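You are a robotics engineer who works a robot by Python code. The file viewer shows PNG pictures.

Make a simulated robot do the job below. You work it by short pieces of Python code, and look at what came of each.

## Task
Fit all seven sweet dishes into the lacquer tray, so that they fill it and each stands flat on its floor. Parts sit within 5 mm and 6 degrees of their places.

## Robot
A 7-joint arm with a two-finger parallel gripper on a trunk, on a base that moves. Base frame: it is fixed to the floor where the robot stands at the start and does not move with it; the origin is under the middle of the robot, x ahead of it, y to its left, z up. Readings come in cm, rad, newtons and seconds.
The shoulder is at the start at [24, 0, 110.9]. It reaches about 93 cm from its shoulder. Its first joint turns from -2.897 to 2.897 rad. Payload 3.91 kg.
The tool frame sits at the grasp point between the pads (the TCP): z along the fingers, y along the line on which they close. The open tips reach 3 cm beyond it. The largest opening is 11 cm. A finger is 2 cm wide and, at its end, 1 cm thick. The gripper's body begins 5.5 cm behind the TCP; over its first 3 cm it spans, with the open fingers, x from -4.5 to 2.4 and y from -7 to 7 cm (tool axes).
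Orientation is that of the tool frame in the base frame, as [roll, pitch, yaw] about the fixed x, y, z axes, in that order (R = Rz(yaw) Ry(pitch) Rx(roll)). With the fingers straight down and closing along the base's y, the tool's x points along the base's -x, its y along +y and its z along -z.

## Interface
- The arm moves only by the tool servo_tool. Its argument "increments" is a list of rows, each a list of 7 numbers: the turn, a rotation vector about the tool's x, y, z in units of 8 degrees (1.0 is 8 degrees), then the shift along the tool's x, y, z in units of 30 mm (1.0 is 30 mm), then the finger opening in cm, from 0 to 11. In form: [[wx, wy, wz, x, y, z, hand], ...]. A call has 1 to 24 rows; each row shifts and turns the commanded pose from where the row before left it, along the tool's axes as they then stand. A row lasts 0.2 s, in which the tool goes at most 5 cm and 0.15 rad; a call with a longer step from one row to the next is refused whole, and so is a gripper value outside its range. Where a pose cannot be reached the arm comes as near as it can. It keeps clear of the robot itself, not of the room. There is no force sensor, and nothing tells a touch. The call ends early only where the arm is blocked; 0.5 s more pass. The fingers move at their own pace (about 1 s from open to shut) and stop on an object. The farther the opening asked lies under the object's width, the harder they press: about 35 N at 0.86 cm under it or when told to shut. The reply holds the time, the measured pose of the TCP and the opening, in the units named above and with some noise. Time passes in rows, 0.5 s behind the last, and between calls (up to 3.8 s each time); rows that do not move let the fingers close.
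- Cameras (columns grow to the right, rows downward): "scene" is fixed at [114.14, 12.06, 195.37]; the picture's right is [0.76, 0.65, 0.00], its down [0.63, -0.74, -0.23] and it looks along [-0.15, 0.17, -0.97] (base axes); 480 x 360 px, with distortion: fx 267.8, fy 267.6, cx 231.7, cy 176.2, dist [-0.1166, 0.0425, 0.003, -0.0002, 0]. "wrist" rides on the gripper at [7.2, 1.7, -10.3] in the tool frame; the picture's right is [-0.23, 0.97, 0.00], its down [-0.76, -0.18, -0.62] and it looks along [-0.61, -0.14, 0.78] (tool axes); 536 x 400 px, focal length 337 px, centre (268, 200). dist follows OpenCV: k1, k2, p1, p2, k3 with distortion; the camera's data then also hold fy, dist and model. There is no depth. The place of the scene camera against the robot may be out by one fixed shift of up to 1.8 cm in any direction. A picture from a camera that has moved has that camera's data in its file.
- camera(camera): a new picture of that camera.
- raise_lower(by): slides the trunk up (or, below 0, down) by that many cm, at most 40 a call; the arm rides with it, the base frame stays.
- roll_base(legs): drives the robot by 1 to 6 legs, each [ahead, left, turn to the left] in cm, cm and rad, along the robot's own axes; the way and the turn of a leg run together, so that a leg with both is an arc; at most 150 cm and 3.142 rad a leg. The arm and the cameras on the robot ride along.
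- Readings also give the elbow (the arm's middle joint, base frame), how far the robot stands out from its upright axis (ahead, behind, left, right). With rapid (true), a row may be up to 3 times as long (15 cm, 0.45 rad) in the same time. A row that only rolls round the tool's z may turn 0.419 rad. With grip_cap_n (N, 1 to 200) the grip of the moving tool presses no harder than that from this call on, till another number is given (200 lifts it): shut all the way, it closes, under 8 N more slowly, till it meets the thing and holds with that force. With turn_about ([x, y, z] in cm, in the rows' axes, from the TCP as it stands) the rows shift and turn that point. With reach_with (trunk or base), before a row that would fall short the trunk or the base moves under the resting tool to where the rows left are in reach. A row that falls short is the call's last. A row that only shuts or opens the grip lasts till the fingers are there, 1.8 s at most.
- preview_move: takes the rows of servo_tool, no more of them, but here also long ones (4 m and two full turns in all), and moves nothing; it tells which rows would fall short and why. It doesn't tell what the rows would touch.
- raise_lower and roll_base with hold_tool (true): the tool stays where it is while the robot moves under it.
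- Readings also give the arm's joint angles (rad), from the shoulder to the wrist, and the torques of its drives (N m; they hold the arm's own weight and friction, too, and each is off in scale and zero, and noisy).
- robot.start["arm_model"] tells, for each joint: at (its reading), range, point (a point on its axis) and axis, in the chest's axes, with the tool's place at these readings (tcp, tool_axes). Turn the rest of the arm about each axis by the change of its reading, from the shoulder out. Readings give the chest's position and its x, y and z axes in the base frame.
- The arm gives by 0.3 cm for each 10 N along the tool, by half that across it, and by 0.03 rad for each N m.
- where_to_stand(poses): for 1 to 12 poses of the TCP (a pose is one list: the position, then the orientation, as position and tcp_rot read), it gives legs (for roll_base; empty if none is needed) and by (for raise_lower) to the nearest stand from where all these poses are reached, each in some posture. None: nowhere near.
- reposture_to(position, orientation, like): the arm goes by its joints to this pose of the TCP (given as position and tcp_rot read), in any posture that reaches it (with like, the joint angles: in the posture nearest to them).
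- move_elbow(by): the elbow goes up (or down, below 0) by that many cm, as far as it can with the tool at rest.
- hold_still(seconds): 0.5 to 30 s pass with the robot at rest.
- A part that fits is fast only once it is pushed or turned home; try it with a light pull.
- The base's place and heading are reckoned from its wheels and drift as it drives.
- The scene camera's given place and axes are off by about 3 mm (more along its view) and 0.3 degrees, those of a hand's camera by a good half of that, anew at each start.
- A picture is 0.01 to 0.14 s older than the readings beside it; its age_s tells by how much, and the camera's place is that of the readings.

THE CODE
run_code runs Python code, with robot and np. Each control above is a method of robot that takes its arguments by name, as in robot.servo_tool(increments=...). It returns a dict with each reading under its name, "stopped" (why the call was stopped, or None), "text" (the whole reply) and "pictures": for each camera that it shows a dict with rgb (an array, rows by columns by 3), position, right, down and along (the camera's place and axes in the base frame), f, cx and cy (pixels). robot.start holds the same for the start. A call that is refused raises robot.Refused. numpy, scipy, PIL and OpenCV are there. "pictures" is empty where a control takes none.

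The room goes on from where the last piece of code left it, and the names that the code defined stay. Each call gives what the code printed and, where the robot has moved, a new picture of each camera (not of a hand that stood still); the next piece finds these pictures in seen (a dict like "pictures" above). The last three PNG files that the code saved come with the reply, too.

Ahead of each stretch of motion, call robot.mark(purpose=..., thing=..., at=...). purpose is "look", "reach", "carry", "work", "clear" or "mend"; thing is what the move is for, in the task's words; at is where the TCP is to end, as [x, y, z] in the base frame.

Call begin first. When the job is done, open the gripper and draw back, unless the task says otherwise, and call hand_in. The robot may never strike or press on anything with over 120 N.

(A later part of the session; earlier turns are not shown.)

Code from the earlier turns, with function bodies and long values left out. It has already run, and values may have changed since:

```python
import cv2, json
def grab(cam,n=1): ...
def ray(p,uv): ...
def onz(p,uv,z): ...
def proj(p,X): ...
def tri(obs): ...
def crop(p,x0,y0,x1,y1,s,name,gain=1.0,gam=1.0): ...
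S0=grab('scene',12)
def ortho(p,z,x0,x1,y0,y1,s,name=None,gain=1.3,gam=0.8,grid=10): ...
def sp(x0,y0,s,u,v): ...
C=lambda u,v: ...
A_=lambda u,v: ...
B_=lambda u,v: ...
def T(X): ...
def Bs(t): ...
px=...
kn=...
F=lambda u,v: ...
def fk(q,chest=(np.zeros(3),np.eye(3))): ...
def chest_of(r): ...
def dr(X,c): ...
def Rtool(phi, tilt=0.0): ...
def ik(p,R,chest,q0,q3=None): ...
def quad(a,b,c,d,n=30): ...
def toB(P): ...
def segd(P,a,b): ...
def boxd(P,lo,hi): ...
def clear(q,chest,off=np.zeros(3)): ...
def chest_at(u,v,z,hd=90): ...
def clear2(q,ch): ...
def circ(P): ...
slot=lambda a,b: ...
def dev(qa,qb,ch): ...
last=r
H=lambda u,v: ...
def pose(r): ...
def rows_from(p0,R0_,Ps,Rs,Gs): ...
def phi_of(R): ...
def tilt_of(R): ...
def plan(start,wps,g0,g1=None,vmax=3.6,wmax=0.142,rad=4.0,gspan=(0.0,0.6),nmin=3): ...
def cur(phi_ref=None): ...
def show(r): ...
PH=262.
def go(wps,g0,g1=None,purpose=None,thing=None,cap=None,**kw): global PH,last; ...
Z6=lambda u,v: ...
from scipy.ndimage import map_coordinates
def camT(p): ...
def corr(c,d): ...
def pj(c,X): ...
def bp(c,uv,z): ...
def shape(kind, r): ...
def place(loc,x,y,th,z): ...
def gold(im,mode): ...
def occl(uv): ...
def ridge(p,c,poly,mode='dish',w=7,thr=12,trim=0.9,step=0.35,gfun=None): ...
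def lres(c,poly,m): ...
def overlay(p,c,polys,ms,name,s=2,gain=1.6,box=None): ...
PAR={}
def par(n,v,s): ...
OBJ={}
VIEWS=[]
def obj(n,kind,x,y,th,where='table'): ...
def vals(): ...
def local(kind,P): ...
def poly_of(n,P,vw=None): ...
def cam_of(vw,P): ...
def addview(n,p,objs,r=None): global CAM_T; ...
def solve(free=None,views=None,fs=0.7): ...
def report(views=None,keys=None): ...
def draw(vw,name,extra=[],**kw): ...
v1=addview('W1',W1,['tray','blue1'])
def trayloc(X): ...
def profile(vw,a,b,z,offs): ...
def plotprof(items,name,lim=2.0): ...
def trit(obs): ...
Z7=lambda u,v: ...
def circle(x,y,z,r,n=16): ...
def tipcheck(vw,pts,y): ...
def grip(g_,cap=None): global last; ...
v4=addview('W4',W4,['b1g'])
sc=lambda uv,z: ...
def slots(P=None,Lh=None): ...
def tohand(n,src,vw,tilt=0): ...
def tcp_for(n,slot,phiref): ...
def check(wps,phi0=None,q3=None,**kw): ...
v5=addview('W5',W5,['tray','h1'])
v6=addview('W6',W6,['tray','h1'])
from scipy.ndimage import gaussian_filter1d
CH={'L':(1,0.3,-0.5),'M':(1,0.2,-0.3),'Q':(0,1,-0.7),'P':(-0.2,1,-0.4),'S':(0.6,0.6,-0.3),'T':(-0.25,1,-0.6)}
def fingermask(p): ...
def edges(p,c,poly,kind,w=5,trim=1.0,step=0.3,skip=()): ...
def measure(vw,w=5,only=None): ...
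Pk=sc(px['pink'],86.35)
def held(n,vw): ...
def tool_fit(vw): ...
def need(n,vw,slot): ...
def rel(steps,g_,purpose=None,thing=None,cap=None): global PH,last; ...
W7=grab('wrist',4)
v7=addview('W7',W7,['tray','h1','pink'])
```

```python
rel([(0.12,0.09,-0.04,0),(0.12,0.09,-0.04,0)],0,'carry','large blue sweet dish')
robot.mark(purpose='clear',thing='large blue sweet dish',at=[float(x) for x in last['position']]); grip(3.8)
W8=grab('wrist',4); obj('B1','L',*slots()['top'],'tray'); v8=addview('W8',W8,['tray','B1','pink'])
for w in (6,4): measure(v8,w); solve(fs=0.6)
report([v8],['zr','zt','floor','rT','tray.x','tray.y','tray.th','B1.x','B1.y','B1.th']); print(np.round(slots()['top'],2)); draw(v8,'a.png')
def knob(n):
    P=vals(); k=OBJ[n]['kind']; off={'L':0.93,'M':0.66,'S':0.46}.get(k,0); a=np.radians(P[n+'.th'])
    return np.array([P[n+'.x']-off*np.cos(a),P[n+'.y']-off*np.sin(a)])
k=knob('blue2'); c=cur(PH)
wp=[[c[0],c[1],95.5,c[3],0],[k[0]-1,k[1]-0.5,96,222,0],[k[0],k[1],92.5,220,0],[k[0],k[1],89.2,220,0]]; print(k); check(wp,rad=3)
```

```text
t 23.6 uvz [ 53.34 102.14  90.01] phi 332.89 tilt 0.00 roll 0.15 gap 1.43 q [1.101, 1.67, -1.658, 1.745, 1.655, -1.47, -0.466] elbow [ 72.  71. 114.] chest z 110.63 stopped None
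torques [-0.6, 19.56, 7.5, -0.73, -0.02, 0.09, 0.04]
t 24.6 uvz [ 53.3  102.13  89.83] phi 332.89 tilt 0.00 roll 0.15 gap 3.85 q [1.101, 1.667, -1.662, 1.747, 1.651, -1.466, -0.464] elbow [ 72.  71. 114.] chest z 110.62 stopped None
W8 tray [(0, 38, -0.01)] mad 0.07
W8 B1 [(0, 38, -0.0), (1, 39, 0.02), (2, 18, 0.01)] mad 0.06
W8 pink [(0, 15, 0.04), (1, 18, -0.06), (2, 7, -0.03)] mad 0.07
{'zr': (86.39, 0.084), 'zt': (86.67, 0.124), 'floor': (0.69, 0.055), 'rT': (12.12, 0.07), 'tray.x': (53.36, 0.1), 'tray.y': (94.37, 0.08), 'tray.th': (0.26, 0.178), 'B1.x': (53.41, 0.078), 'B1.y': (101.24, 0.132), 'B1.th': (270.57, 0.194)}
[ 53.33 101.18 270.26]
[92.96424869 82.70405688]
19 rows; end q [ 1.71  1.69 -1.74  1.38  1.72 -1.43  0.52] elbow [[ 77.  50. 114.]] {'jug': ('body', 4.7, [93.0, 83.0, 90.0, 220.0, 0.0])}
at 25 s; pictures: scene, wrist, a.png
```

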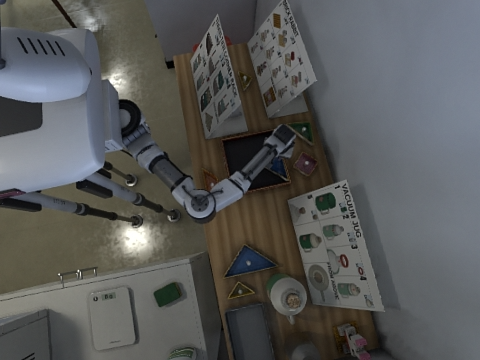

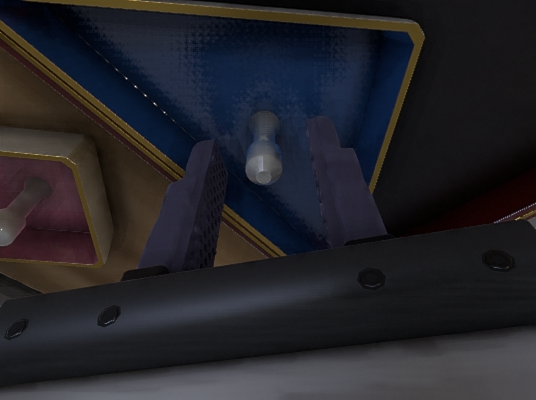

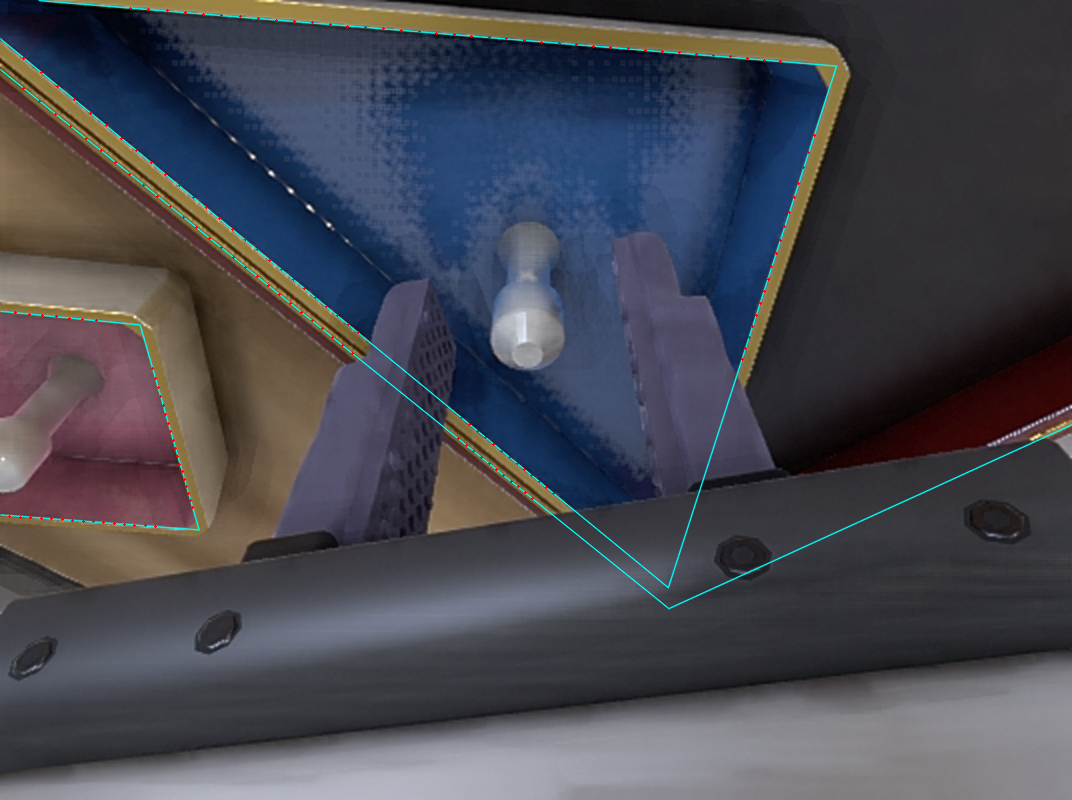

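```python
r=go(wp,3.8,4.0,purpose='reach',thing='second large blue sweet dish',rad=3)
W9=grab('wrist',4); v9=addview('W9',W9,['blue2'])
for w in (9,4): measure(v9,w); solve(fs=2 if w>5 else 0.6)
report([v9],['zr','zt','floor','rT','tray.x','tray.y','tray.th','blue2.x','blue2.y','blue2.th']); print(knob('blue2'),tool_fit(v9)[0]); draw(v9,'a.png')
```

```text
19 rows
t 28.8 uvz [92.96 82.51 89.13] phi 219.68 tilt -0.11 roll -0.15 gap 4.05 q [1.714, 1.681, -1.742, 1.382, 1.71, -1.424, 0.524] elbow [ 77.  50. 115.] chest z 111.09 stopped None
W9 blue2 [(0, 41, -0.01), (1, 41, -0.01), (2, 35, -0.06)] mad 0.07
{'zr': (86.35, 0.078), 'zt': (86.67, 0.125), 'floor': (0.72, 0.047), 'rT': (12.13, 0.067), 'tray.x': (53.31, 0.1), 'tray.y': (94.34, 0.076), 'tray.th': (0.2, 0.167), 'blue2.x': (92.08, 0.124), 'blue2.y': (82.63, 0.095), 'blue2.th': (180.24, 0.184)}
[93.01011288 82.63801927] [92.93113392 82.39483119 89.06231959]
at 29 s; pictures: scene, wrist, a.png
```

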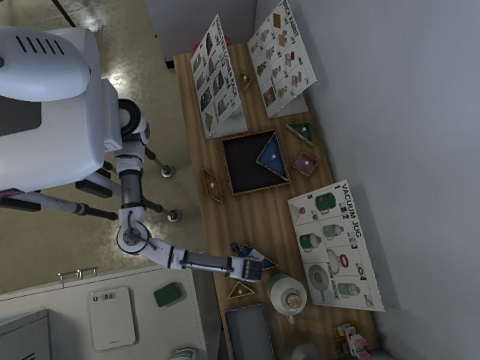

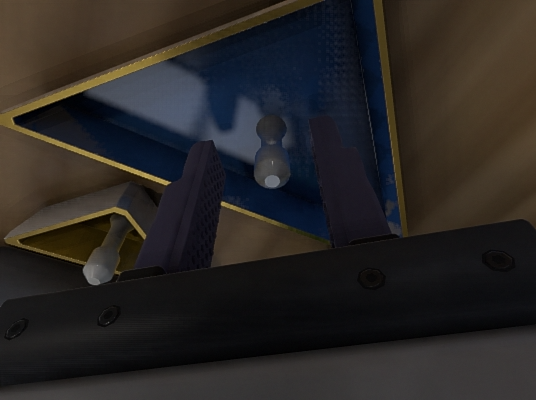

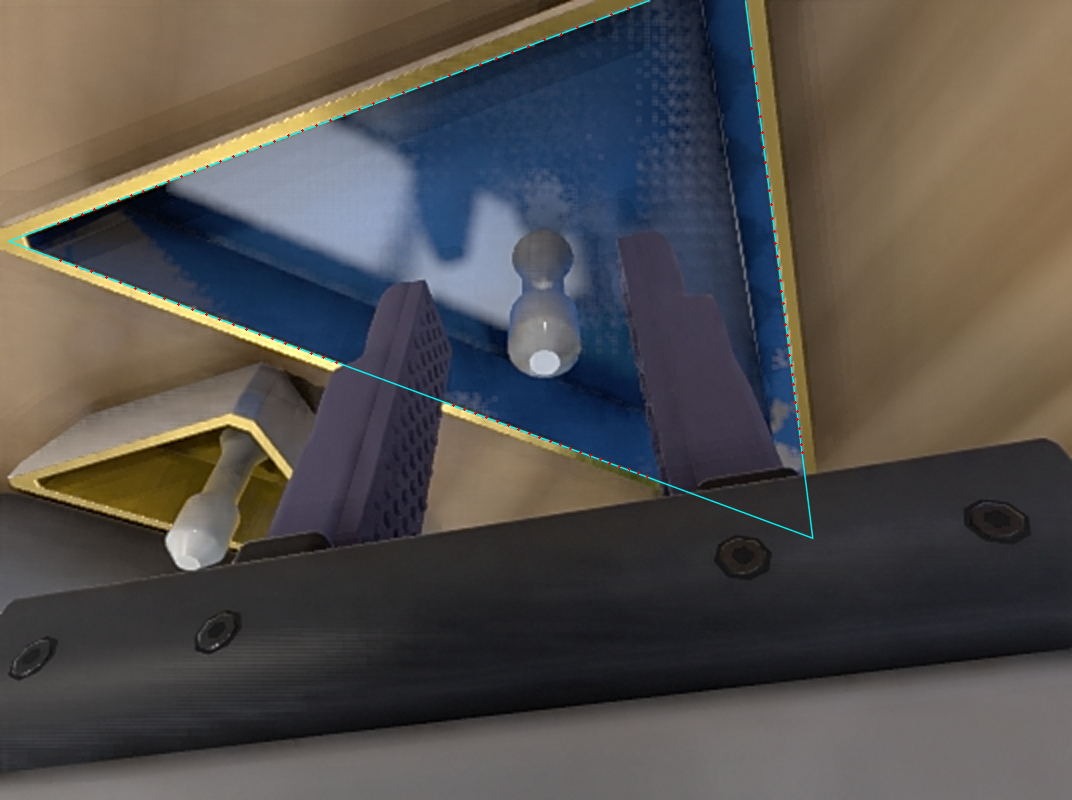

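```python
def knobtool(vw,uv,z):
    c=cam_of(vw,vals()); X=bp(c,uv,z)[0]; tp_,tR=tool_fit(vw); return X,tR.T@(X-tp_)
Xr,KREF=knobtool(v4,H(528,348),88.43); print('ref',KREF.round(2))
X,kt=knobtool(v9,H(544,362),88.43); print(X.round(2),kt.round(2))
dd=tool_fit(v9)[1]@np.r_[(kt-KREF)[:2],0]; print(dd.round(2))
rel([(dd[0],dd[1],0.05,0)],2.6,'reach','second large blue sweet dish')
grip(0,cap=30)
W10=grab('wrist',4); obj('b2g','L',*[vals()['blue2.'+k] for k in ('x','y','th')])
Py=sc(px['yelN'],86.35); obj('yelN','S',Py.mean(0)[0]-0.45,Py.mean(0)[1],180)
v10=addview('W10',W10,['b2g','yelN']); v9['objs']=['blue2','yelN']
for w in (9,5,4):
    measure(v10,w); measure(v9,w,['yelN']); solve(fs=2 if w>5 else 0.6)
report([v9,v10],['zr','rS','yelN.x','yelN.y','yelN.th','blue2.x','blue2.y','blue2.th','b2g.x','b2g.y','b2g.th']); draw(v10,'a.png')
tohand('h2','b2g',v10); t=tcp_for('h2',slots()['left'],400); print(t.round(2)); c=cur(PH)
wp=[[c[0],c[1],96.3,c[3],0],[t[0],t[1]-0.1,96.3,t[3],0],[t[0],t[1]-0.1,t[2]+3.4,t[3],0]]
check(wp+[[t[0],t[1],t[2],t[3],0]],rad=2)
```

```text
ref [ 0.11 -0.11  0.72]
[93.02 82.65 88.43] [-0.23  0.14  0.63]
[0.11 0.41 0.  ]
t 29.7 uvz [93.04 82.92 89.25] phi 219.68 tilt -0.11 roll -0.15 gap 2.56 q [1.702, 1.677, -1.738, 1.365, 1.71, -1.428, 0.52] elbow [ 77.  51. 114.] chest z 111.09 stopped None
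torques [-1.22, 23.95, 8.34, -1.42, -0.02, 0.25, -0.09]
t 30.6 uvz [93.05 82.94 89.26] phi 219.68 tilt -0.11 roll -0.03 gap 1.41 q [1.702, 1.677, -1.738, 1.365, 1.71, -1.428, 0.518] elbow [ 77.  51. 114.] chest z 111.09 stopped None
W9 blue2 [(0, 41, -0.0), (1, 41, 0.0), (2, 35, -0.05)] mad 0.08
W9 yelN [(0, 17, -0.01), (1, 16, 0.05), (2, 4, 0.1)] mad 0.04
W10 b2g [(0, 37, -0.01), (1, 31, -0.05), (2, 37, -0.02)] mad 0.07
W10 yelN [(0, 17, 0.02), (1, 17, -0.02), (2, 13, -0.03)] mad 0.03
{'zr': (86.33, 0.075), 'rS': (2.03, 0.016), 'yelN.x': (102.25, 0.138), 'yelN.y': (77.28, 0.111), 'yelN.th': (180.25, 0.429), 'blue2.x': (92.06, 0.118), 'blue2.y': (82.64, 0.094), 'blue2.th': (180.23, 0.179), 'b2g.x': (92.11, 0.118), 'b2g.y': (82.62, 0.096), 'b2g.th': (180.16, 0.191)}
h2 [ 0.9  -0.49 -2.7 ] -39.44
[ 45.47  94.12  89.77 399.64]
28 rows; end q [ 1.14  1.63 -1.63  2.09  1.59 -1.49 -1.32] elbow [[ 72.  70. 113.]] {'jug': ('body', 4.5, [93.0, 83.0, 91.0, 220.0, -0.0]), 's1': ('wrist', 2.1, [45.0, 94.0, 90.0, 400.0, 0.0])}
at 31 s; pictures: scene, wrist, a.png
```

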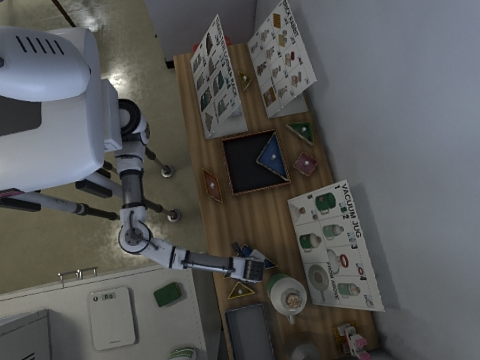

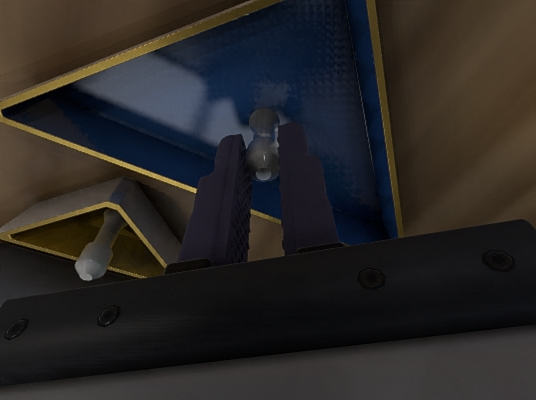

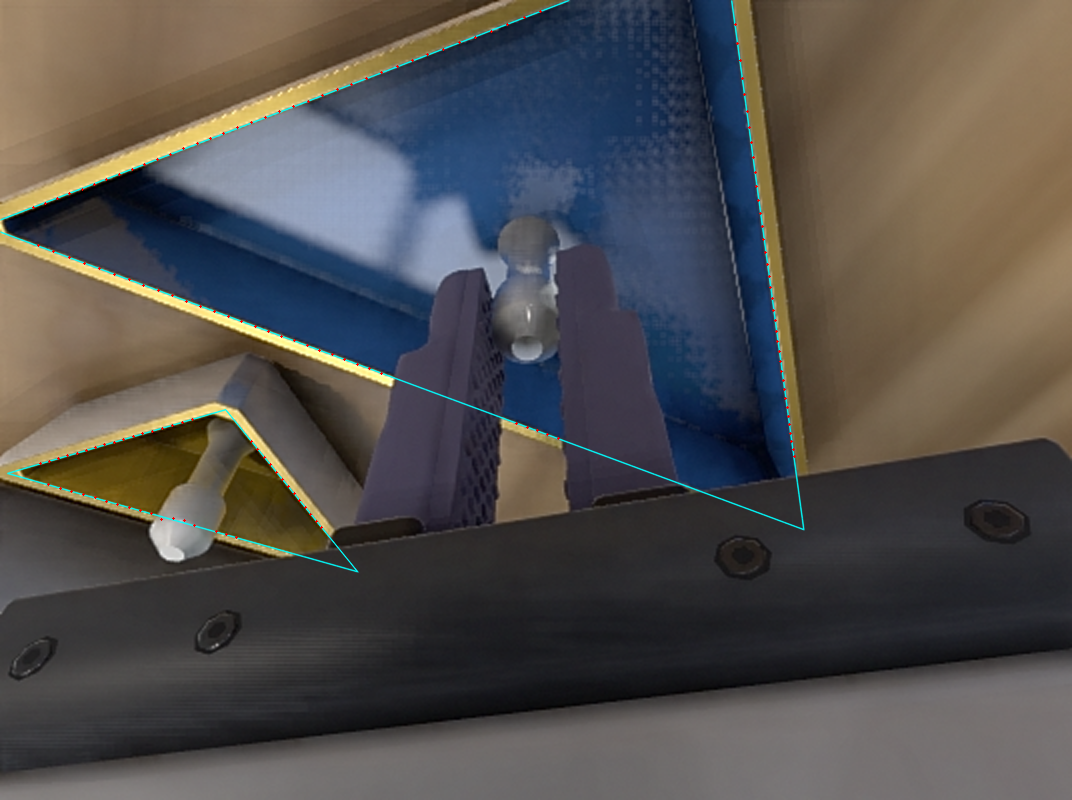

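```python
def go(wps,g0,g1=None,purpose=None,thing=None,cap=None,start=None,**kw):
    global last,PH
    st=cur(PH) if start is None else np.array(start,float)
    X,G=plan(st,wps,g0,g1,**kw); rapid=False
    wm=0.142
    while len(X)>24 and wm<0.22:
        wm+=0.01; X,G=plan(st,wps,g0,g1,**{**kw,'wmax':wm}); rapid=True
    if purpose: robot.mark(purpose=purpose,thing=thing,at=[float(x) for x in Bs(X[-1,:3])])
    rows=rows_from(Bs(st[:3]),Rtool(st[3],st[4]),[Bs(x[:3]) for x in X],[Rtool(x[3],x[4]) for x in X],G)
    for i in range(0,len(rows),24):
        a={'increments':rows[i:i+24]}
        if rapid: a['rapid']=True
        if cap: a['grip_cap_n']=cap
        last=robot.servo_tool(**a)
        if last['stopped']: print(last['text']); break
    PH=X[-1,3]; print(len(rows),'rows',wm); show(last); print('torques',last['joint torques'])
    return last
wp=[[c[0],c[1],96.3,c[3],0],[t[0]+0.05,t[1],96.3,t[3],0],[t[0]+0.05,t[1],t[2]+3.3,t[3],0]]
r=go(wp,0,purpose='carry',thing='second large blue sweet dish',rad=2)
W11=grab('wrist',4); S3=grab('scene',6); v11=addview('W11',W11,['tray','h2','B1'])
draw(v11,'a.png'); crop(S3,200,90,320,210,8,'b.png',1.3,0.8)
```

```text
24 rows 0.162
t 35.9 uvz [45.39 93.88 93.09] phi 39.87 tilt -0.17 roll -0.21 gap 1.41 q [1.148, 1.669, -1.55, 2.091, 1.669, -1.536, -1.328] elbow [ 72.  70. 114.] chest z 110.79 stopped None
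torques [-0.83, 18.43, 8.57, -1.18, 0.04, 0.17, 0.04]
at 36 s; pictures: scene, wrist, a.png, b.png
```

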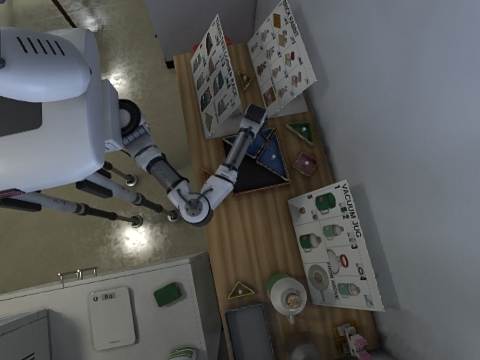

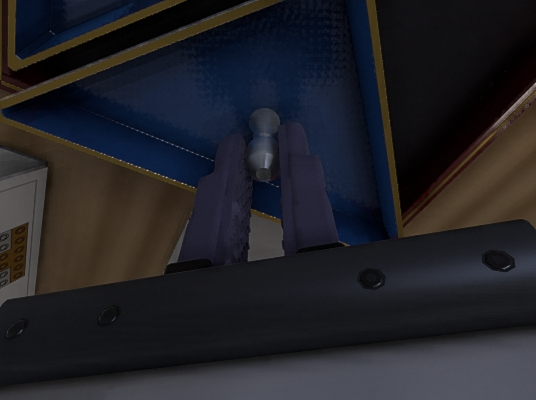

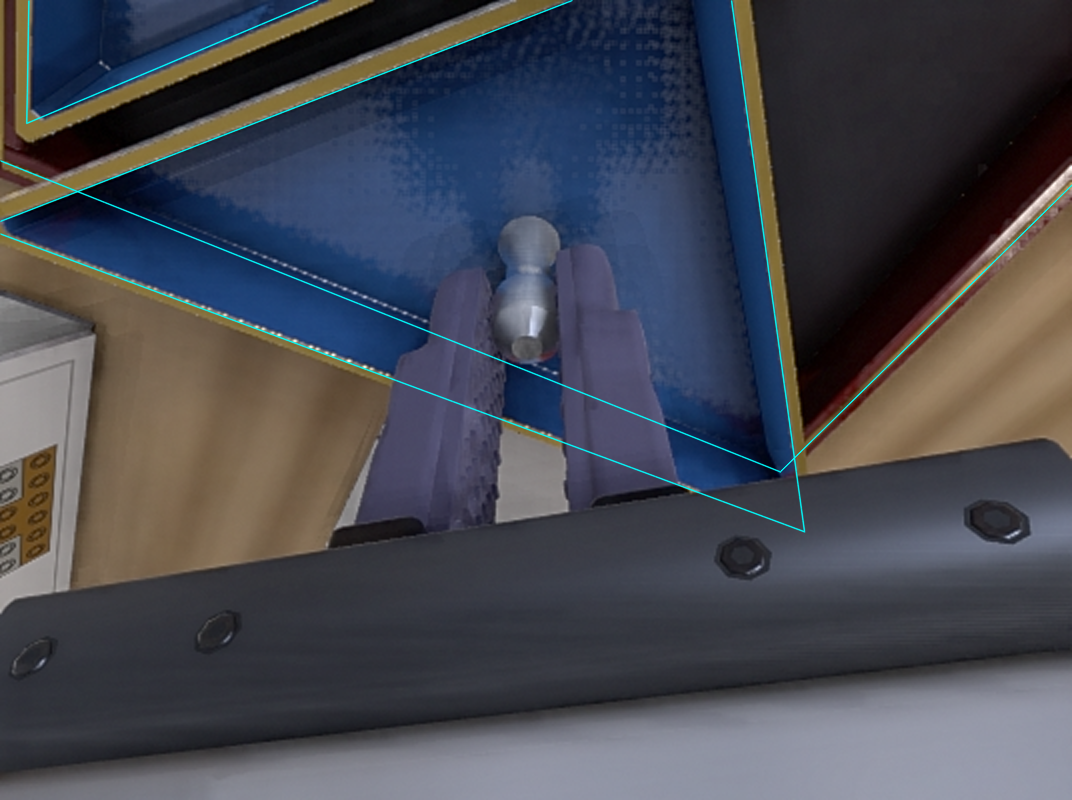

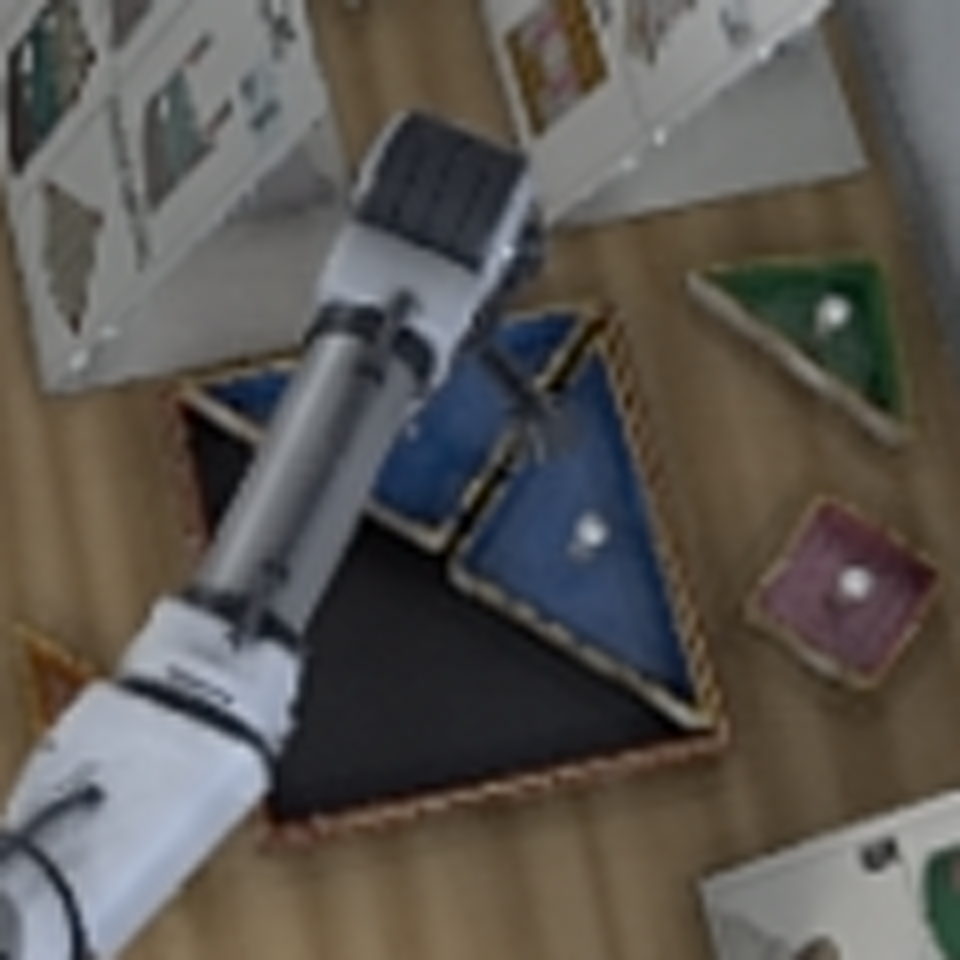

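```python
v11['skip']={'tray':(1,)}
for w in (7,5,4): measure(v11,w); solve(fs=2 if w>5 else 0.6)
KEY=['he0','he1','he2','zr','zt','floor','rL','rT','tray.x','tray.y','tray.th']
report([v11],KEY+['B1.x','B1.y','B1.th','h2.x','h2.y','h2.th','h2.a','h2.b']); print(np.round(slots()['top'],2)); d=need('h2',v11,slots()['left']); draw(v11,'a.png')
```

```text
W11 tray [(2, 31, -0.05)] mad 0.11
W11 h2 [(0, 37, 0.01), (1, 31, -0.04), (2, 37, -0.02)] mad 0.06
W11 B1 [(1, 5, -0.08), (2, 22, 0.0)] mad 0.06
{'he0': (0.1221, 0.052), 'he1': (-0.1617, 0.069), 'he2': (-0.0541, 0.058), 'zr': (86.36, 0.065), 'zt': (86.66, 0.103), 'floor': (0.74, 0.044), 'rL': (4.44, 0.016), 'rT': (12.1, 0.047), 'tray.x': (53.25, 0.057), 'tray.y': (94.31, 0.045), 'tray.th': (0.23, 0.141), 'B1.x': (53.41, 0.057), 'B1.y': (101.11, 0.051), 'B1.th': (270.56, 0.156), 'h2.x': (0.95, 0.06), 'h2.y': (-0.56, 0.057), 'h2.th': (-39.3, 0.189), 'h2.a': (-0.55, 0.719), 'h2.b': (-0.7, 0.71)}
[ 53.22 101.11 270.23]
need du,dv,dz,dphi [ 0.05  0.37 -3.11 -0.3 ] rim z [90.26 90.16 90.19] tool [45.34 93.75 92.93]
at 36 s; pictures: a.png
```

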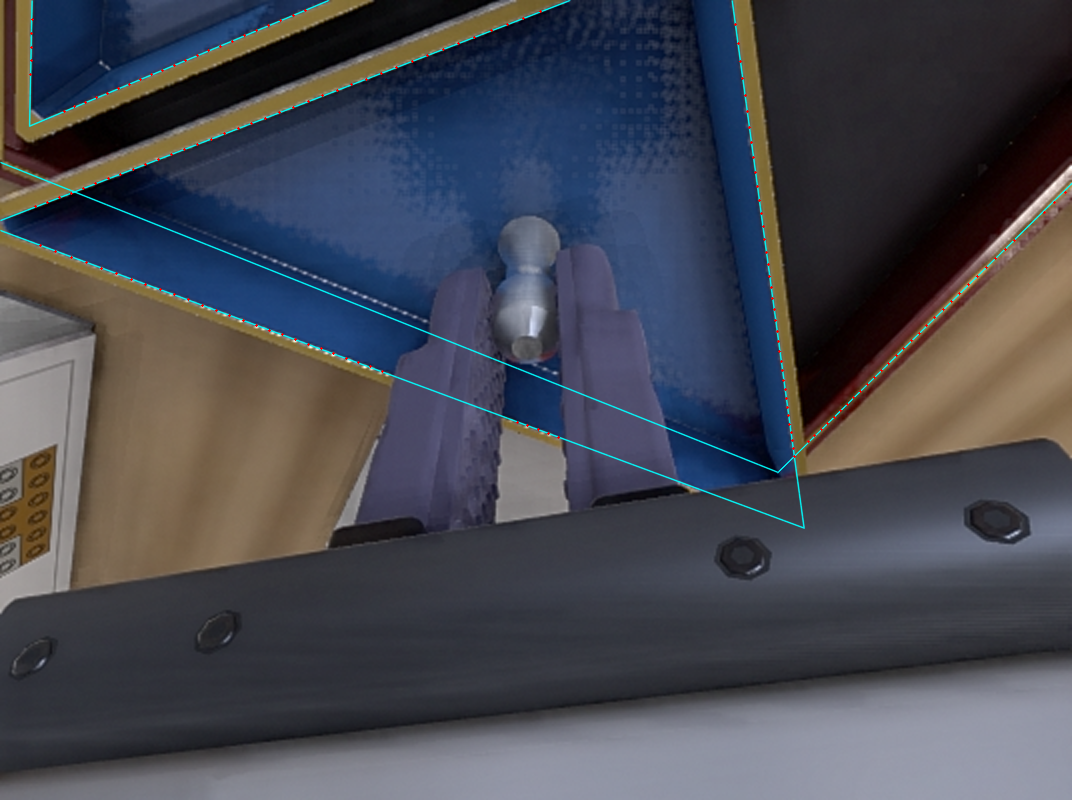

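```python
def lower(d,thing,stop=0.3):
    dz=d[2]+stop
    rel([(d[0],d[1],dz*0.06,d[3]),(d[0],d[1],dz*0.3,d[3]),(d[0],d[1],dz*0.6,d[3]),(d[0],d[1],dz*0.85,d[3]),(d[0],d[1],dz,d[3])],0,'carry',thing)
lower(d,'second large blue sweet dish',0.25)
W12=grab('wrist',4); v12=addview('W12',W12,['tray','h2','B1'])
for w in (4,4): measure(v12,w); solve(fs=0.6)
report([v12],KEY+['B1.x','B1.y','B1.th','h2.x','h2.y','h2.th','h2.a','h2.b']); print(np.round(slots()['top'],2)); d=need('h2',v12,slots()['left']); draw(v12,'a.png')
```

```text
t 37.1 uvz [45.42 94.3  90.28] phi 39.41 tilt -0.11 roll -0.03 gap 1.41 q [1.136, 1.634, -1.616, 2.075, 1.607, -1.497, -1.325] elbow [ 72.  71. 113.] chest z 111.01 stopped None
torques [-1.05, 18.45, 9.1, -0.21, -0.09, 0.17, 0.08]
W12 tray [(1, 34, -0.1), (2, 13, -0.03)] mad 0.1
W12 h2 [(0, 37, 0.0), (1, 31, -0.02), (2, 37, -0.02)] mad 0.05
W12 B1 [(2, 30, 0.12)] mad 0.16
{'he0': (0.1297, 0.05), 'he1': (-0.1778, 0.067), 'he2': (-0.0639, 0.058), 'zr': (86.37, 0.065), 'zt': (86.72, 0.1), 'floor': (0.73, 0.043), 'rL': (4.44, 0.016), 'rT': (12.04, 0.044), 'tray.x': (53.34, 0.042), 'tray.y': (94.29, 0.039), 'tray.th': (0.12, 0.134), 'B1.x': (53.4, 0.057), 'B1.y': (101.06, 0.044), 'B1.th': (270.45, 0.146), 'h2.x': (0.97, 0.057), 'h2.y': (-0.56, 0.052), 'h2.th': (-39.37, 0.173), 'h2.a': (-0.53, 0.708), 'h2.b': (-0.71, 0.676)}
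[ 53.33 101.04 270.12]
need du,dv,dz,dphi [ 0.13 -0.19 -0.32  0.18] rim z [87.47 87.4  87.37] tool [45.37 94.28 90.14]
at 37 s; pictures: scene, wrist, a.png
```

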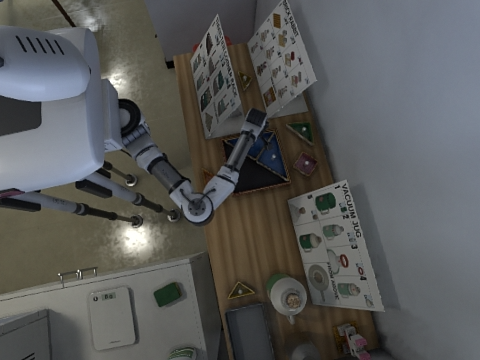

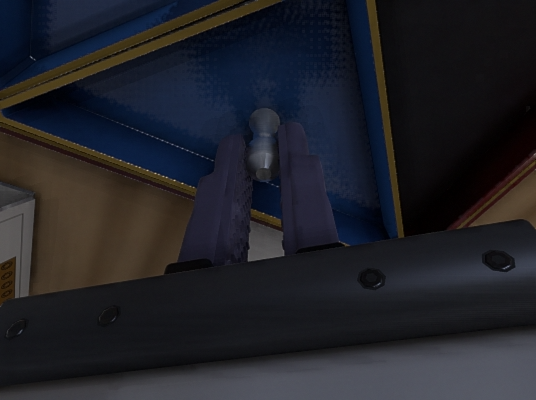

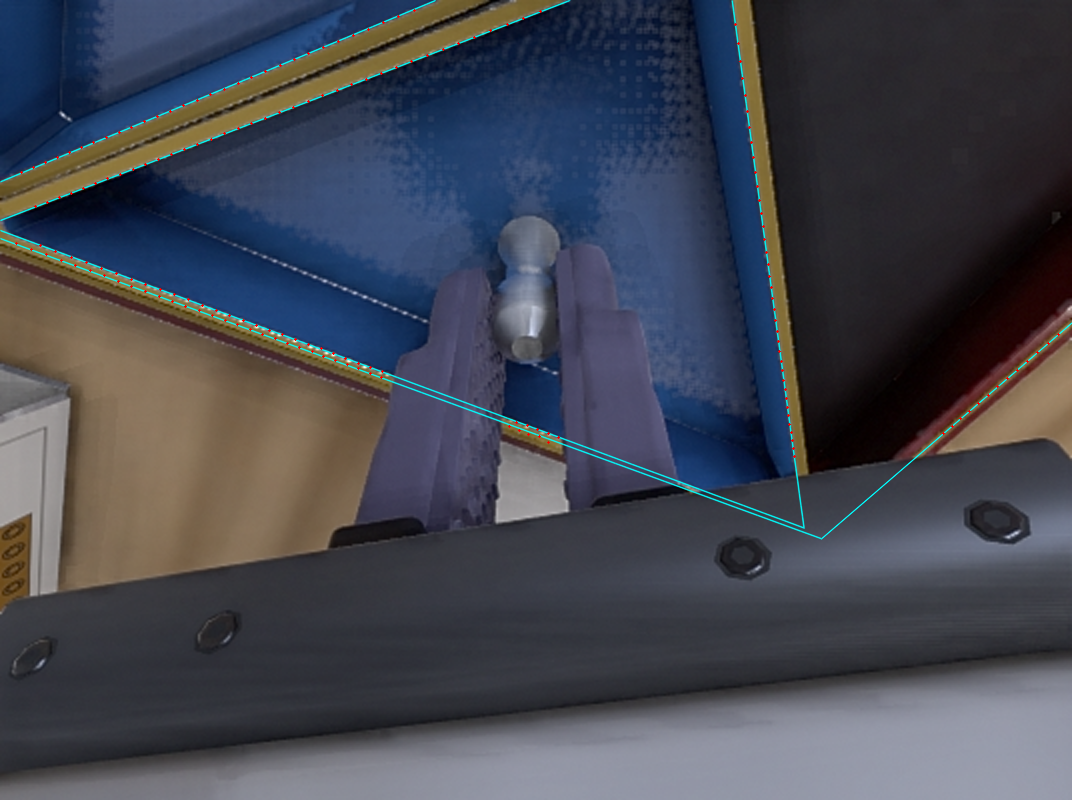

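```python
v12['skip']={'tray':(1,)}; measure(v12,4); solve(fs=0.6); measure(v12,4); solve(fs=0.6)
report([v12],KEY+['B1.x','B1.y','B1.th']); print(np.round(slots()['top'],2)); d=need('h2',v12,slots()['left'])
tp=poly_of('tray',vals())
plotprof([(v12,tp,1,0.25,0.35,'left'),(v12,tp,1,0.38,0.46,'left2'),(v12,tp,1,0.63,0.68,'left3'),(v8,tp,0,0.35,0.5,'far W8')],'a.png',1.2)
crop(W12,0,60,200,220,6,'b.png',2.4,0.8)
```

```text
W12 tray [(2, 13, 0.0)] mad 0.02
W12 h2 [(0, 37, -0.0), (1, 31, -0.03), (2, 37, -0.01)] mad 0.05
W12 B1 [(2, 30, 0.06)] mad 0.19
{'he0': (0.1401, 0.05), 'he1': (-0.1964, 0.067), 'he2': (-0.0753, 0.058), 'zr': (86.36, 0.065), 'zt': (86.69, 0.1), 'floor': (0.74, 0.043), 'rL': (4.44, 0.016), 'rT': (12.07, 0.045), 'tray.x': (53.24, 0.055), 'tray.y': (94.27, 0.039), 'tray.th': (0.24, 0.139), 'B1.x': (53.41, 0.057), 'B1.y': (101.06, 0.044), 'B1.th': (270.53, 0.149)}
[ 53.21 101.05 270.24]
need du,dv,dz,dphi [-0.06 -0.17 -0.27  0.22] rim z [87.43 87.33 87.33] tool [45.4  94.24 90.09]
at 37 s; pictures: a.png, b.png
```

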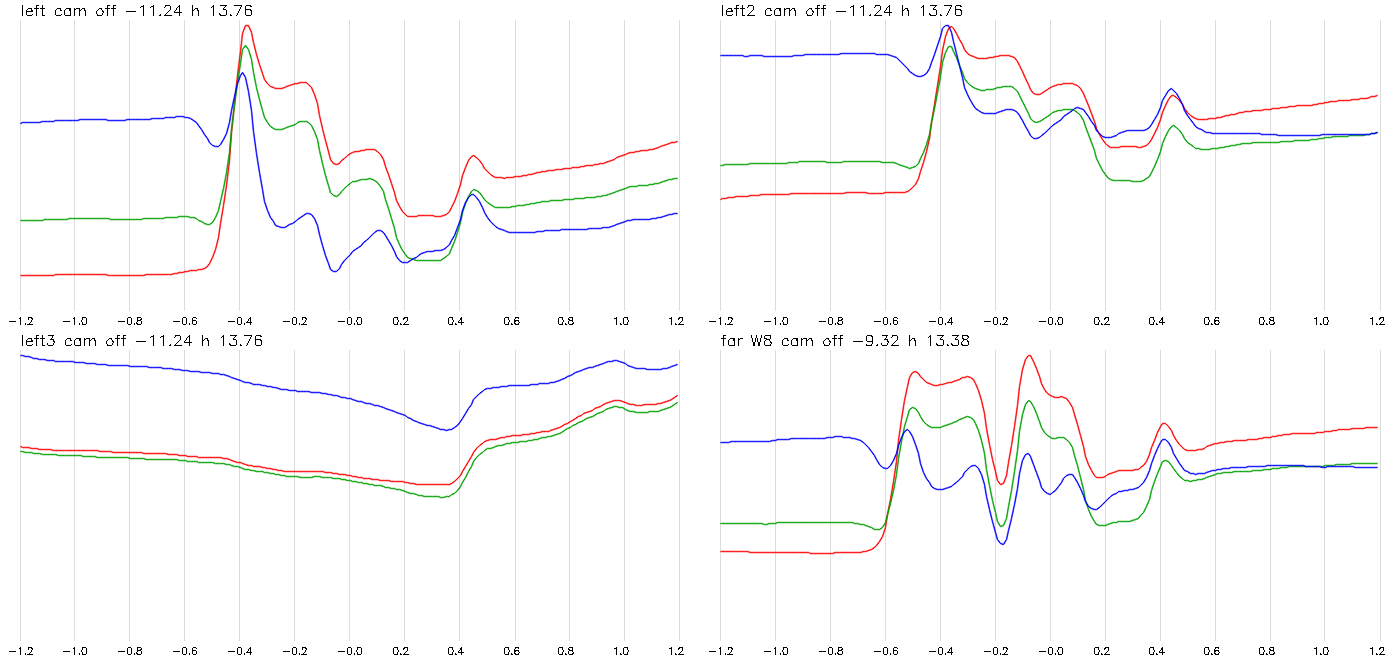

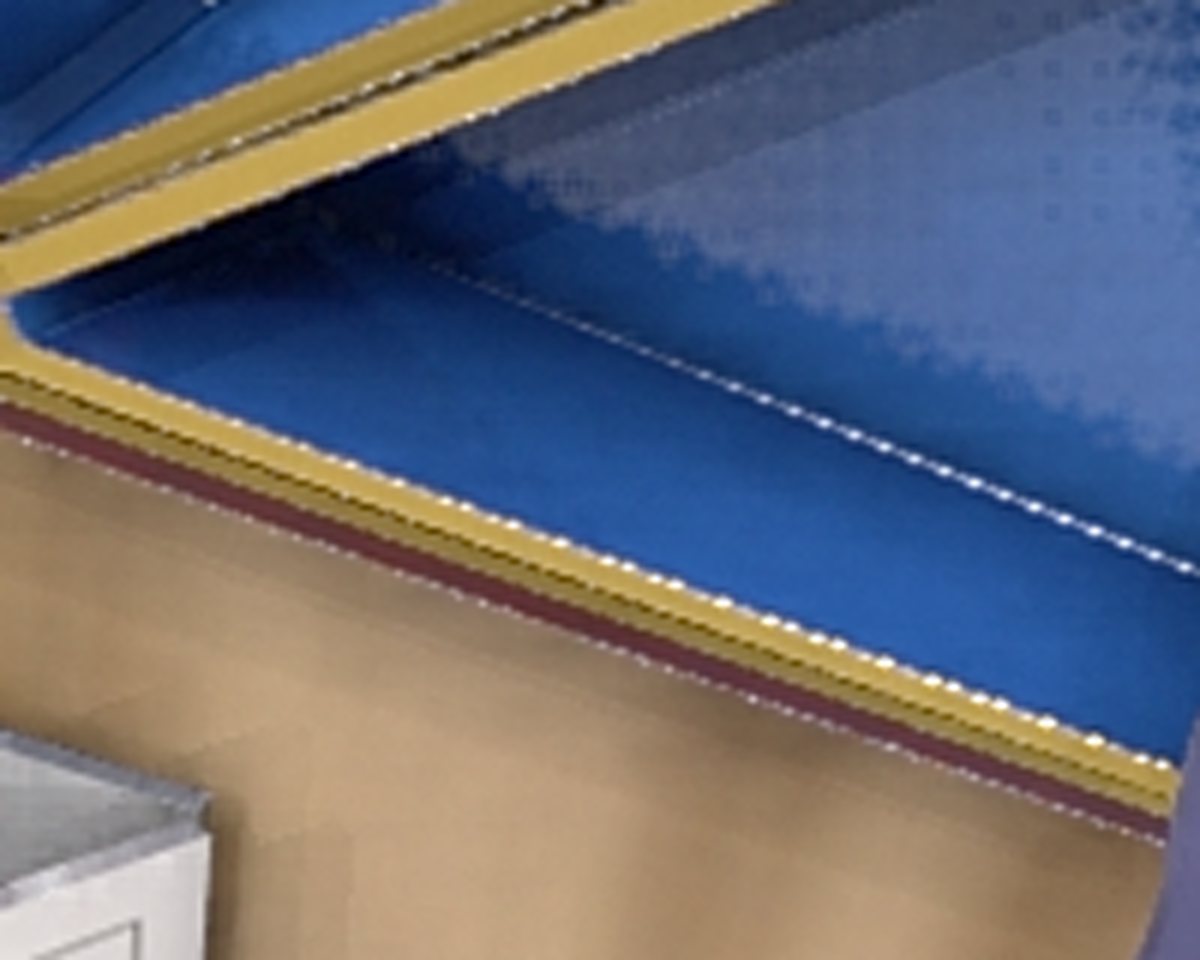

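```python
_local=local; _poly=poly_of
par('wo',0.39,0.05); OBJ['trayO']=dict(kind='TO',where='self'); CH['TO']=(-0.3,1,0)
def poly_of(n,P,vw=None):
    if n=='trayO': return place(shape('sq',P['rT']+P['wo']),P['tray.x'],P['tray.y'],P['tray.th'],P['zt'])
    return _poly(n,P,vw)
def setdown(d,thing,open_=3.6):
    rel([(d[0],d[1],d[2]*0.5,d[3]),(d[0],d[1],d[2],d[3])],0,'carry',thing)
    robot.mark(purpose='clear',thing=thing,at=[float(x) for x in last['position']]); grip(open_)
setdown((-0.08,-0.08,-0.28,0.15),'second large blue sweet dish')
W13=grab('wrist',4); obj('B2','L',*slots()['left'],'tray'); v13=addview('W13',W13,['tray','trayO','B1','B2']); v13['skip']={'tray':(1,)}
for v in (v1,v5,v6,v7,v8,v11,v12):
    v['objs'].append('trayO'); v.setdefault('skip',{})['trayO']={'W5':(0,),'W11':(1,),'W1':(2,)}.get(v['n'],()); measure(v,3,['trayO'])
for w in (5,3): measure(v13,w); solve(fs=0.6)
report(None,KEY+['wo','B1.x','B1.y','B1.th','B2.x','B2.y','B2.th']); print({k:np.round(v,2).tolist() for k,v in slots().items()}); draw(v13,'a.png')
```

```text
t 37.9 uvz [45.44 94.29 89.96] phi 39.87 tilt -0.17 roll -0.09 gap 1.41 q [1.134, 1.63, -1.621, 2.08, 1.6, -1.496, -1.325] elbow [ 72.  70. 113.] chest z 111.01 stopped None
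torques [-0.44, 18.52, 7.61, 0.39, -0.05, 0.09, -0.01]
t 38.6 uvz [45.44 94.28 89.96] phi 39.87 tilt -0.17 roll -0.09 gap 3.64 q [1.134, 1.63, -1.621, 2.08, 1.6, -1.496, -1.325] elbow [ 72.  70. 113.] chest z 111.01 stopped None
W2 tray [(0, 1, 1.4), (3, 48, -0.02)] mad 0.1
W2 blue1 [(0, 41, -0.03), (1, 65, 0.0), (2, 44, -0.08)] mad 0.06
W2 blue2 [(0, 26, 0.04), (1, 42, 0.04), (2, 29, 0.03)] mad 0.06
W1 tray [(2, 18, -0.0), (3, 65, -0.03)] mad 0.04
W1 blue1 [(0, 34, -0.03), (1, 27, -0.09), (2, 1, -0.06)] mad 0.1
W1 trayO [(3, 65, 0.16)] mad 0.34
W3 blue1 [(0, 36, 0.02), (1, 41, 0.04), (2, 17, 0.06)] mad 0.05
W4 b1g [(0, 36, -0.02), (1, 36, 0.04), (2, 31, 0.01)] mad 0.07
W5 tray [(1, 30, 0.01)] mad 0.1
W5 h1 [(0, 36, -0.0), (1, 38, 0.0), (2, 31, -0.02)] mad 0.06
W5 pink [(0, 18, -0.01), (1, 18, -0.04), (2, 14, 0.06)] mad 0.07
W5 trayO [(1, 23, 0.03)] mad 0.13
W6 tray [(0, 28, 0.12), (1, 5, -0.6)] mad 0.13
W6 h1 [(0, 36, 0.01), (1, 38, 0.05), (2, 31, -0.03)] mad 0.06
W6 pink [(0, 14, 0.03), (1, 18, 0.05), (2, 7, -0.01)] mad 0.06
W6 trayO [(0, 36, -0.07), (1, 2, -0.49)] mad 0.1
W7 tray [(0, 37, -0.03), (1, 1, -0.61)] mad 0.05
W7 h1 [(0, 36, -0.02), (1, 38, -0.04), (2, 31, 0.05)] mad 0.07
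W7 pink [(0, 14, 0.0), (1, 18, 0.05), (2, 7, -0.15)] mad 0.11
W7 trayO [(0, 33, 0.0)] mad 0.08
W8 tray [(0, 38, 0.02)] mad 0.07
W8 B1 [(0, 38, 0.01), (1, 39, 0.03), (2, 18, 0.03)] mad 0.08
W8 pink [(0, 15, -0.0), (1, 18, -0.1), (2, 7, 0.03)] mad 0.1
W8 trayO [(0, 36, -0.09)] mad 0.13
W9 blue2 [(0, 41, -0.01), (1, 41, 0.0), (2, 35, -0.03)] mad 0.07
W9 yelN [(0, 17, 0.01), (1, 16, 0.05), (2, 4, 0.08)] mad 0.05
W10 b2g [(0, 37, -0.01), (1, 31, -0.04), (2, 37, -0.01)] mad 0.08
W10 yelN [(0, 17, 0.0), (1, 17, -0.02), (2, 13, -0.02)] mad 0.02
W11 tray [(2, 31, -0.11)] mad 0.15
W11 h2 [(0, 37, -0.01), (1, 31, -0.04), (2, 37, -0.01)] mad 0.06
W11 B1 [(1, 5, -0.15), (2, 22, -0.02)] mad 0.06
W11 trayO [(2, 27, 0.04)] mad 0.06
W12 tray [(2, 13, 0.03)] mad 0.04
W12 h2 [(0, 37, -0.0), (1, 31, -0.03), (2, 37, -0.01)] mad 0.05
W12 B1 [(2, 30, 0.11)] mad 0.19
W12 trayO [(1, 35, 0.01), (2, 11, -0.07)] mad 0.1
W13 tray [(2, 13, 0.08)] mad 0.08
W13 trayO [(1, 41, 0.06), (2, 11, -0.03)] mad 0.1
W13 B1 [(2, 28, -0.07)] mad 0.07
W13 B2 [(0, 37, -0.01), (1, 40, -0.01), (2, 37, 0.0)] mad 0.08
{'he0': (0.1288, 0.047), 'he1': (-0.1955, 0.065), 'he2': (-0.0667, 0.057), 'zr': (86.36, 0.065), 'zt': (86.66, 0.096), 'floor': (0.74, 0.034), 'rL': (4.44, 0.016), 'rT': (12.09, 0.041), 'tray.x': (53.22, 0.036), 'tray.y': (94.28, 0.033), 'tray.th': (0.22, 0.126), 'wo': (0.37, 0.008), 'B1.x': (53.42, 0.056), 'B1.y': (101.09, 0.041), 'B1.th': (270.5, 0.137), 'B2.x': (46.42, 0.048), 'B2.y': (94.26, 0.056), 'B2.th': (0.35, 0.153)}
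{'top': [53.2, 101.07, 270.22], 'left': [46.43, 94.26, 0.22], 'med': [61.45, 86.12, 315.22], 'inner': [53.24, 90.89, 90.22], 'edge': [62.39, 100.11, 180.22], 'sq': [59.02, 94.3, 45.22], 'par': [50.36, 85.58, 0.22]}
at 39 s; pictures: scene, wrist, a.png
```

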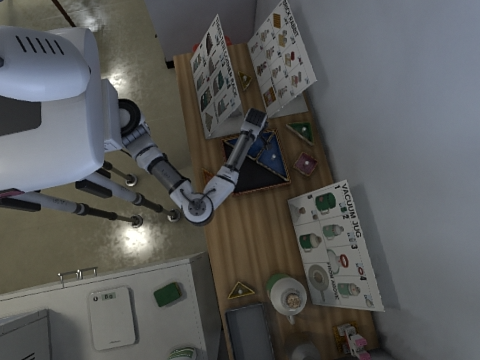

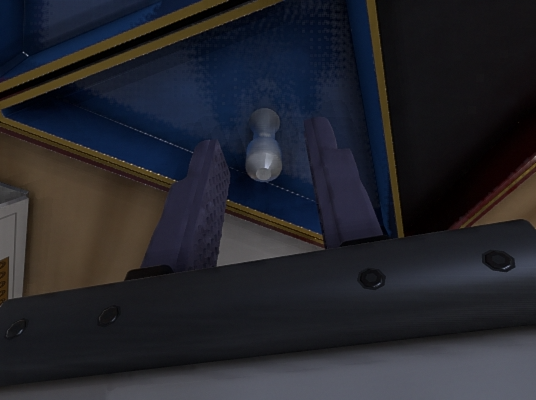

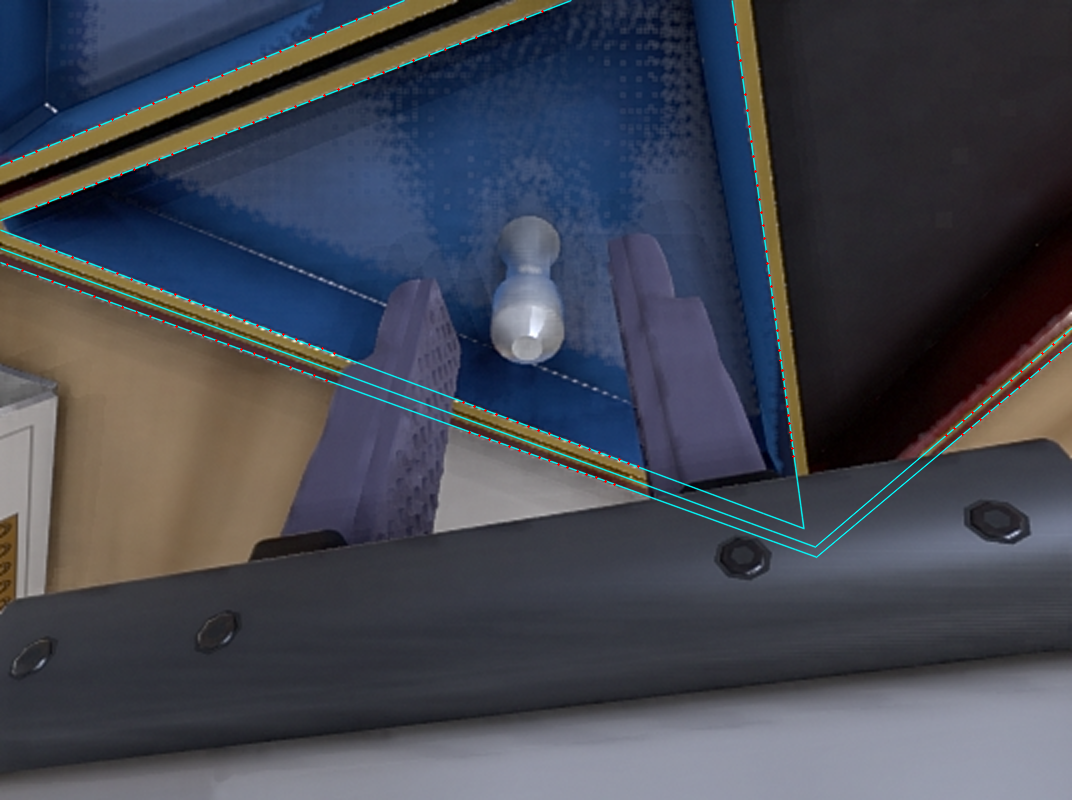

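```python
# refit the scene camera's offset on knobs already measured with the wrist camera
for n_,k_ in (('blue1','blue1'),('blue2','blue2'),('yelN','yelN'),('pink','pink')):
    print(n_,(knob(n_)-T(onz(S0,[kn[k_]],88.0))[0,:2]).round(2))
print('tray',(np.array([vals()['tray.x'],vals()['tray.y']])-T(onz(S0,px['tray'],86.66)).mean(0)[:2]).round(2))
print('s2 corner by wrist',bp(cam_of(v13,vals()),H(55,392),83.8).round(1))
print('yelF',sc([kn['yelF']],88.0).round(2),'green',sc([kn['green']],88.0).round(2),'orange',sc([kn['orange']],88.0).round(2))
def sim(start,wps,q,ch,verbose=True,**kw):
    X,_=plan(start,wps,0,**kw); worst={}
    for x in X:
        q,e=ik(Bs(x[:3]),Rtool(x[3],x[4]),ch,q)
        if e>0.1: print('short',x.round(1),round(e,2))
        for k,v in clear2(q,ch).items():
            if k not in worst or v[1]<worst[k][1]: worst[k]=(*v,x.round(0).tolist())
    if verbose: print('   end q',q.round(2),'elbow',T(fk(q,ch)[2][3]).round(0),worst)
    return q
qn=np.array(last['joint angles']); chn=chest_of(last)
for dz in (0,5.8):
    ch=(chn[0]+[0,0,dz],chn[1])
    st=np.array([46,99,97,360,0.])
    for q3 in (-1.9,-2.2,-2.45):
        q,e=ik(Bs(st[:3]),Rtool(360),ch,qn,q3); print('trunk',dz,'q',q.round(2),'elbow',T(fk(q,ch)[2][3]).round(0))
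        sim(st,[[13.7,99.3,96,360,0],[13.7,98.8,89.5,360,0]],q,ch)
crop(S0,215,60,285,145,12,'a.png',1.5,0.8)
```

```text
blue1 [ 0.01 -1.14]
blue2 [-0.15 -1.2 ]
yelN [-0.21 -1.09]
pink [ 0.24 -1.5 ]
tray [ 0.11 -1.44]
s2 corner by wrist [[ 34.1 105.   83.8]]
yelF [[13.6  98.83 88.  ]] green [[ 43.71 118.52  88.  ]] orange [[60.01 74.74 88.  ]]
trunk 0 q [ 1.    2.16 -1.85  1.9   2.09 -1.16 -0.88] elbow [[ 65.  71. 130.]]
   end q [ 0.18  1.99 -2.03  1.64  2.   -1.12 -0.31] elbow [[ 44.  86. 124.]] {'s1': ('wrist', 1.9, [14.0, 99.0, 90.0, 360.0, 0.0]), 's2': ('fing', 4.0, [14.0, 99.0, 90.0, 360.0, 0.0])}
trunk 0 q [ 1.    2.16 -1.86  1.9   2.09 -1.16 -0.88] elbow [[ 65.  71. 130.]]
   end q [ 0.18  1.99 -2.03  1.64  2.   -1.12 -0.31] elbow [[ 44.  86. 124.]] {'s1': ('wrist', 1.9, [14.0, 99.0, 90.0, 360.0, 0.0]), 's2': ('fing', 4.0, [14.0, 99.0, 90.0, 360.0, 0.0])}
trunk 0 q [ 1.    2.16 -1.86  1.9   2.09 -1.16 -0.88] elbow [[ 65.  71. 130.]]
   end q [ 0.18  1.99 -2.03  1.64  2.   -1.12 -0.31] elbow [[ 44.  86. 124.]] {'s1': ('wrist', 1.9, [14.0, 99.0, 90.0, 360.0, 0.0]), 's2': ('fing', 4.0, [14.0, 99.0, 90.0, 360.0, 0.0])}
trunk 5.8 q [ 0.98  2.03 -1.9   1.92  1.93 -1.13 -0.8 ] elbow [[ 67.  73. 132.]]
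   end q [ 0.18  1.84 -2.03  1.62  1.85 -1.12 -0.26] elbow [[ 45.  87. 125.]] {'s1': ('wrist', 1.9, [14.0, 99.0, 90.0, 360.0, 0.0]), 's2': ('fing', 4.0, [14.0, 99.0, 90.0, 360.0, 0.0])}
trunk 5.8 q [ 0.91  2.16 -2.04  1.92  2.07 -1.   -0.87] elbow [[ 64.  73. 136.]]
   end q [ 0.11  1.95 -2.17  1.62  1.99 -1.   -0.3 ] elbow [[ 42.  86. 128.]] {'s1': ('wrist', 1.9, [14.0, 99.0, 90.0, 360.0, 0.0]), 's2': ('fing', 4.0, [14.0, 99.0, 90.0, 360.0, 0.0])}
trunk 5.8 q [ 0.91  2.16 -2.05  1.91  2.07 -1.   -0.87] elbow [[ 64.  73. 136.]]
   end q [ 0.11  1.95 -2.17  1.62  1.99 -1.   -0.3 ] elbow [[ 42.  86. 128.]] {'s1': ('wrist', 1.9, [14.0, 99.0, 90.0, 360.0, 0.0]), 's2': ('fing', 4.0, [14.0, 99.0, 90.0, 360.0, 0.0])}
at 39 s; pictures: a.png
```

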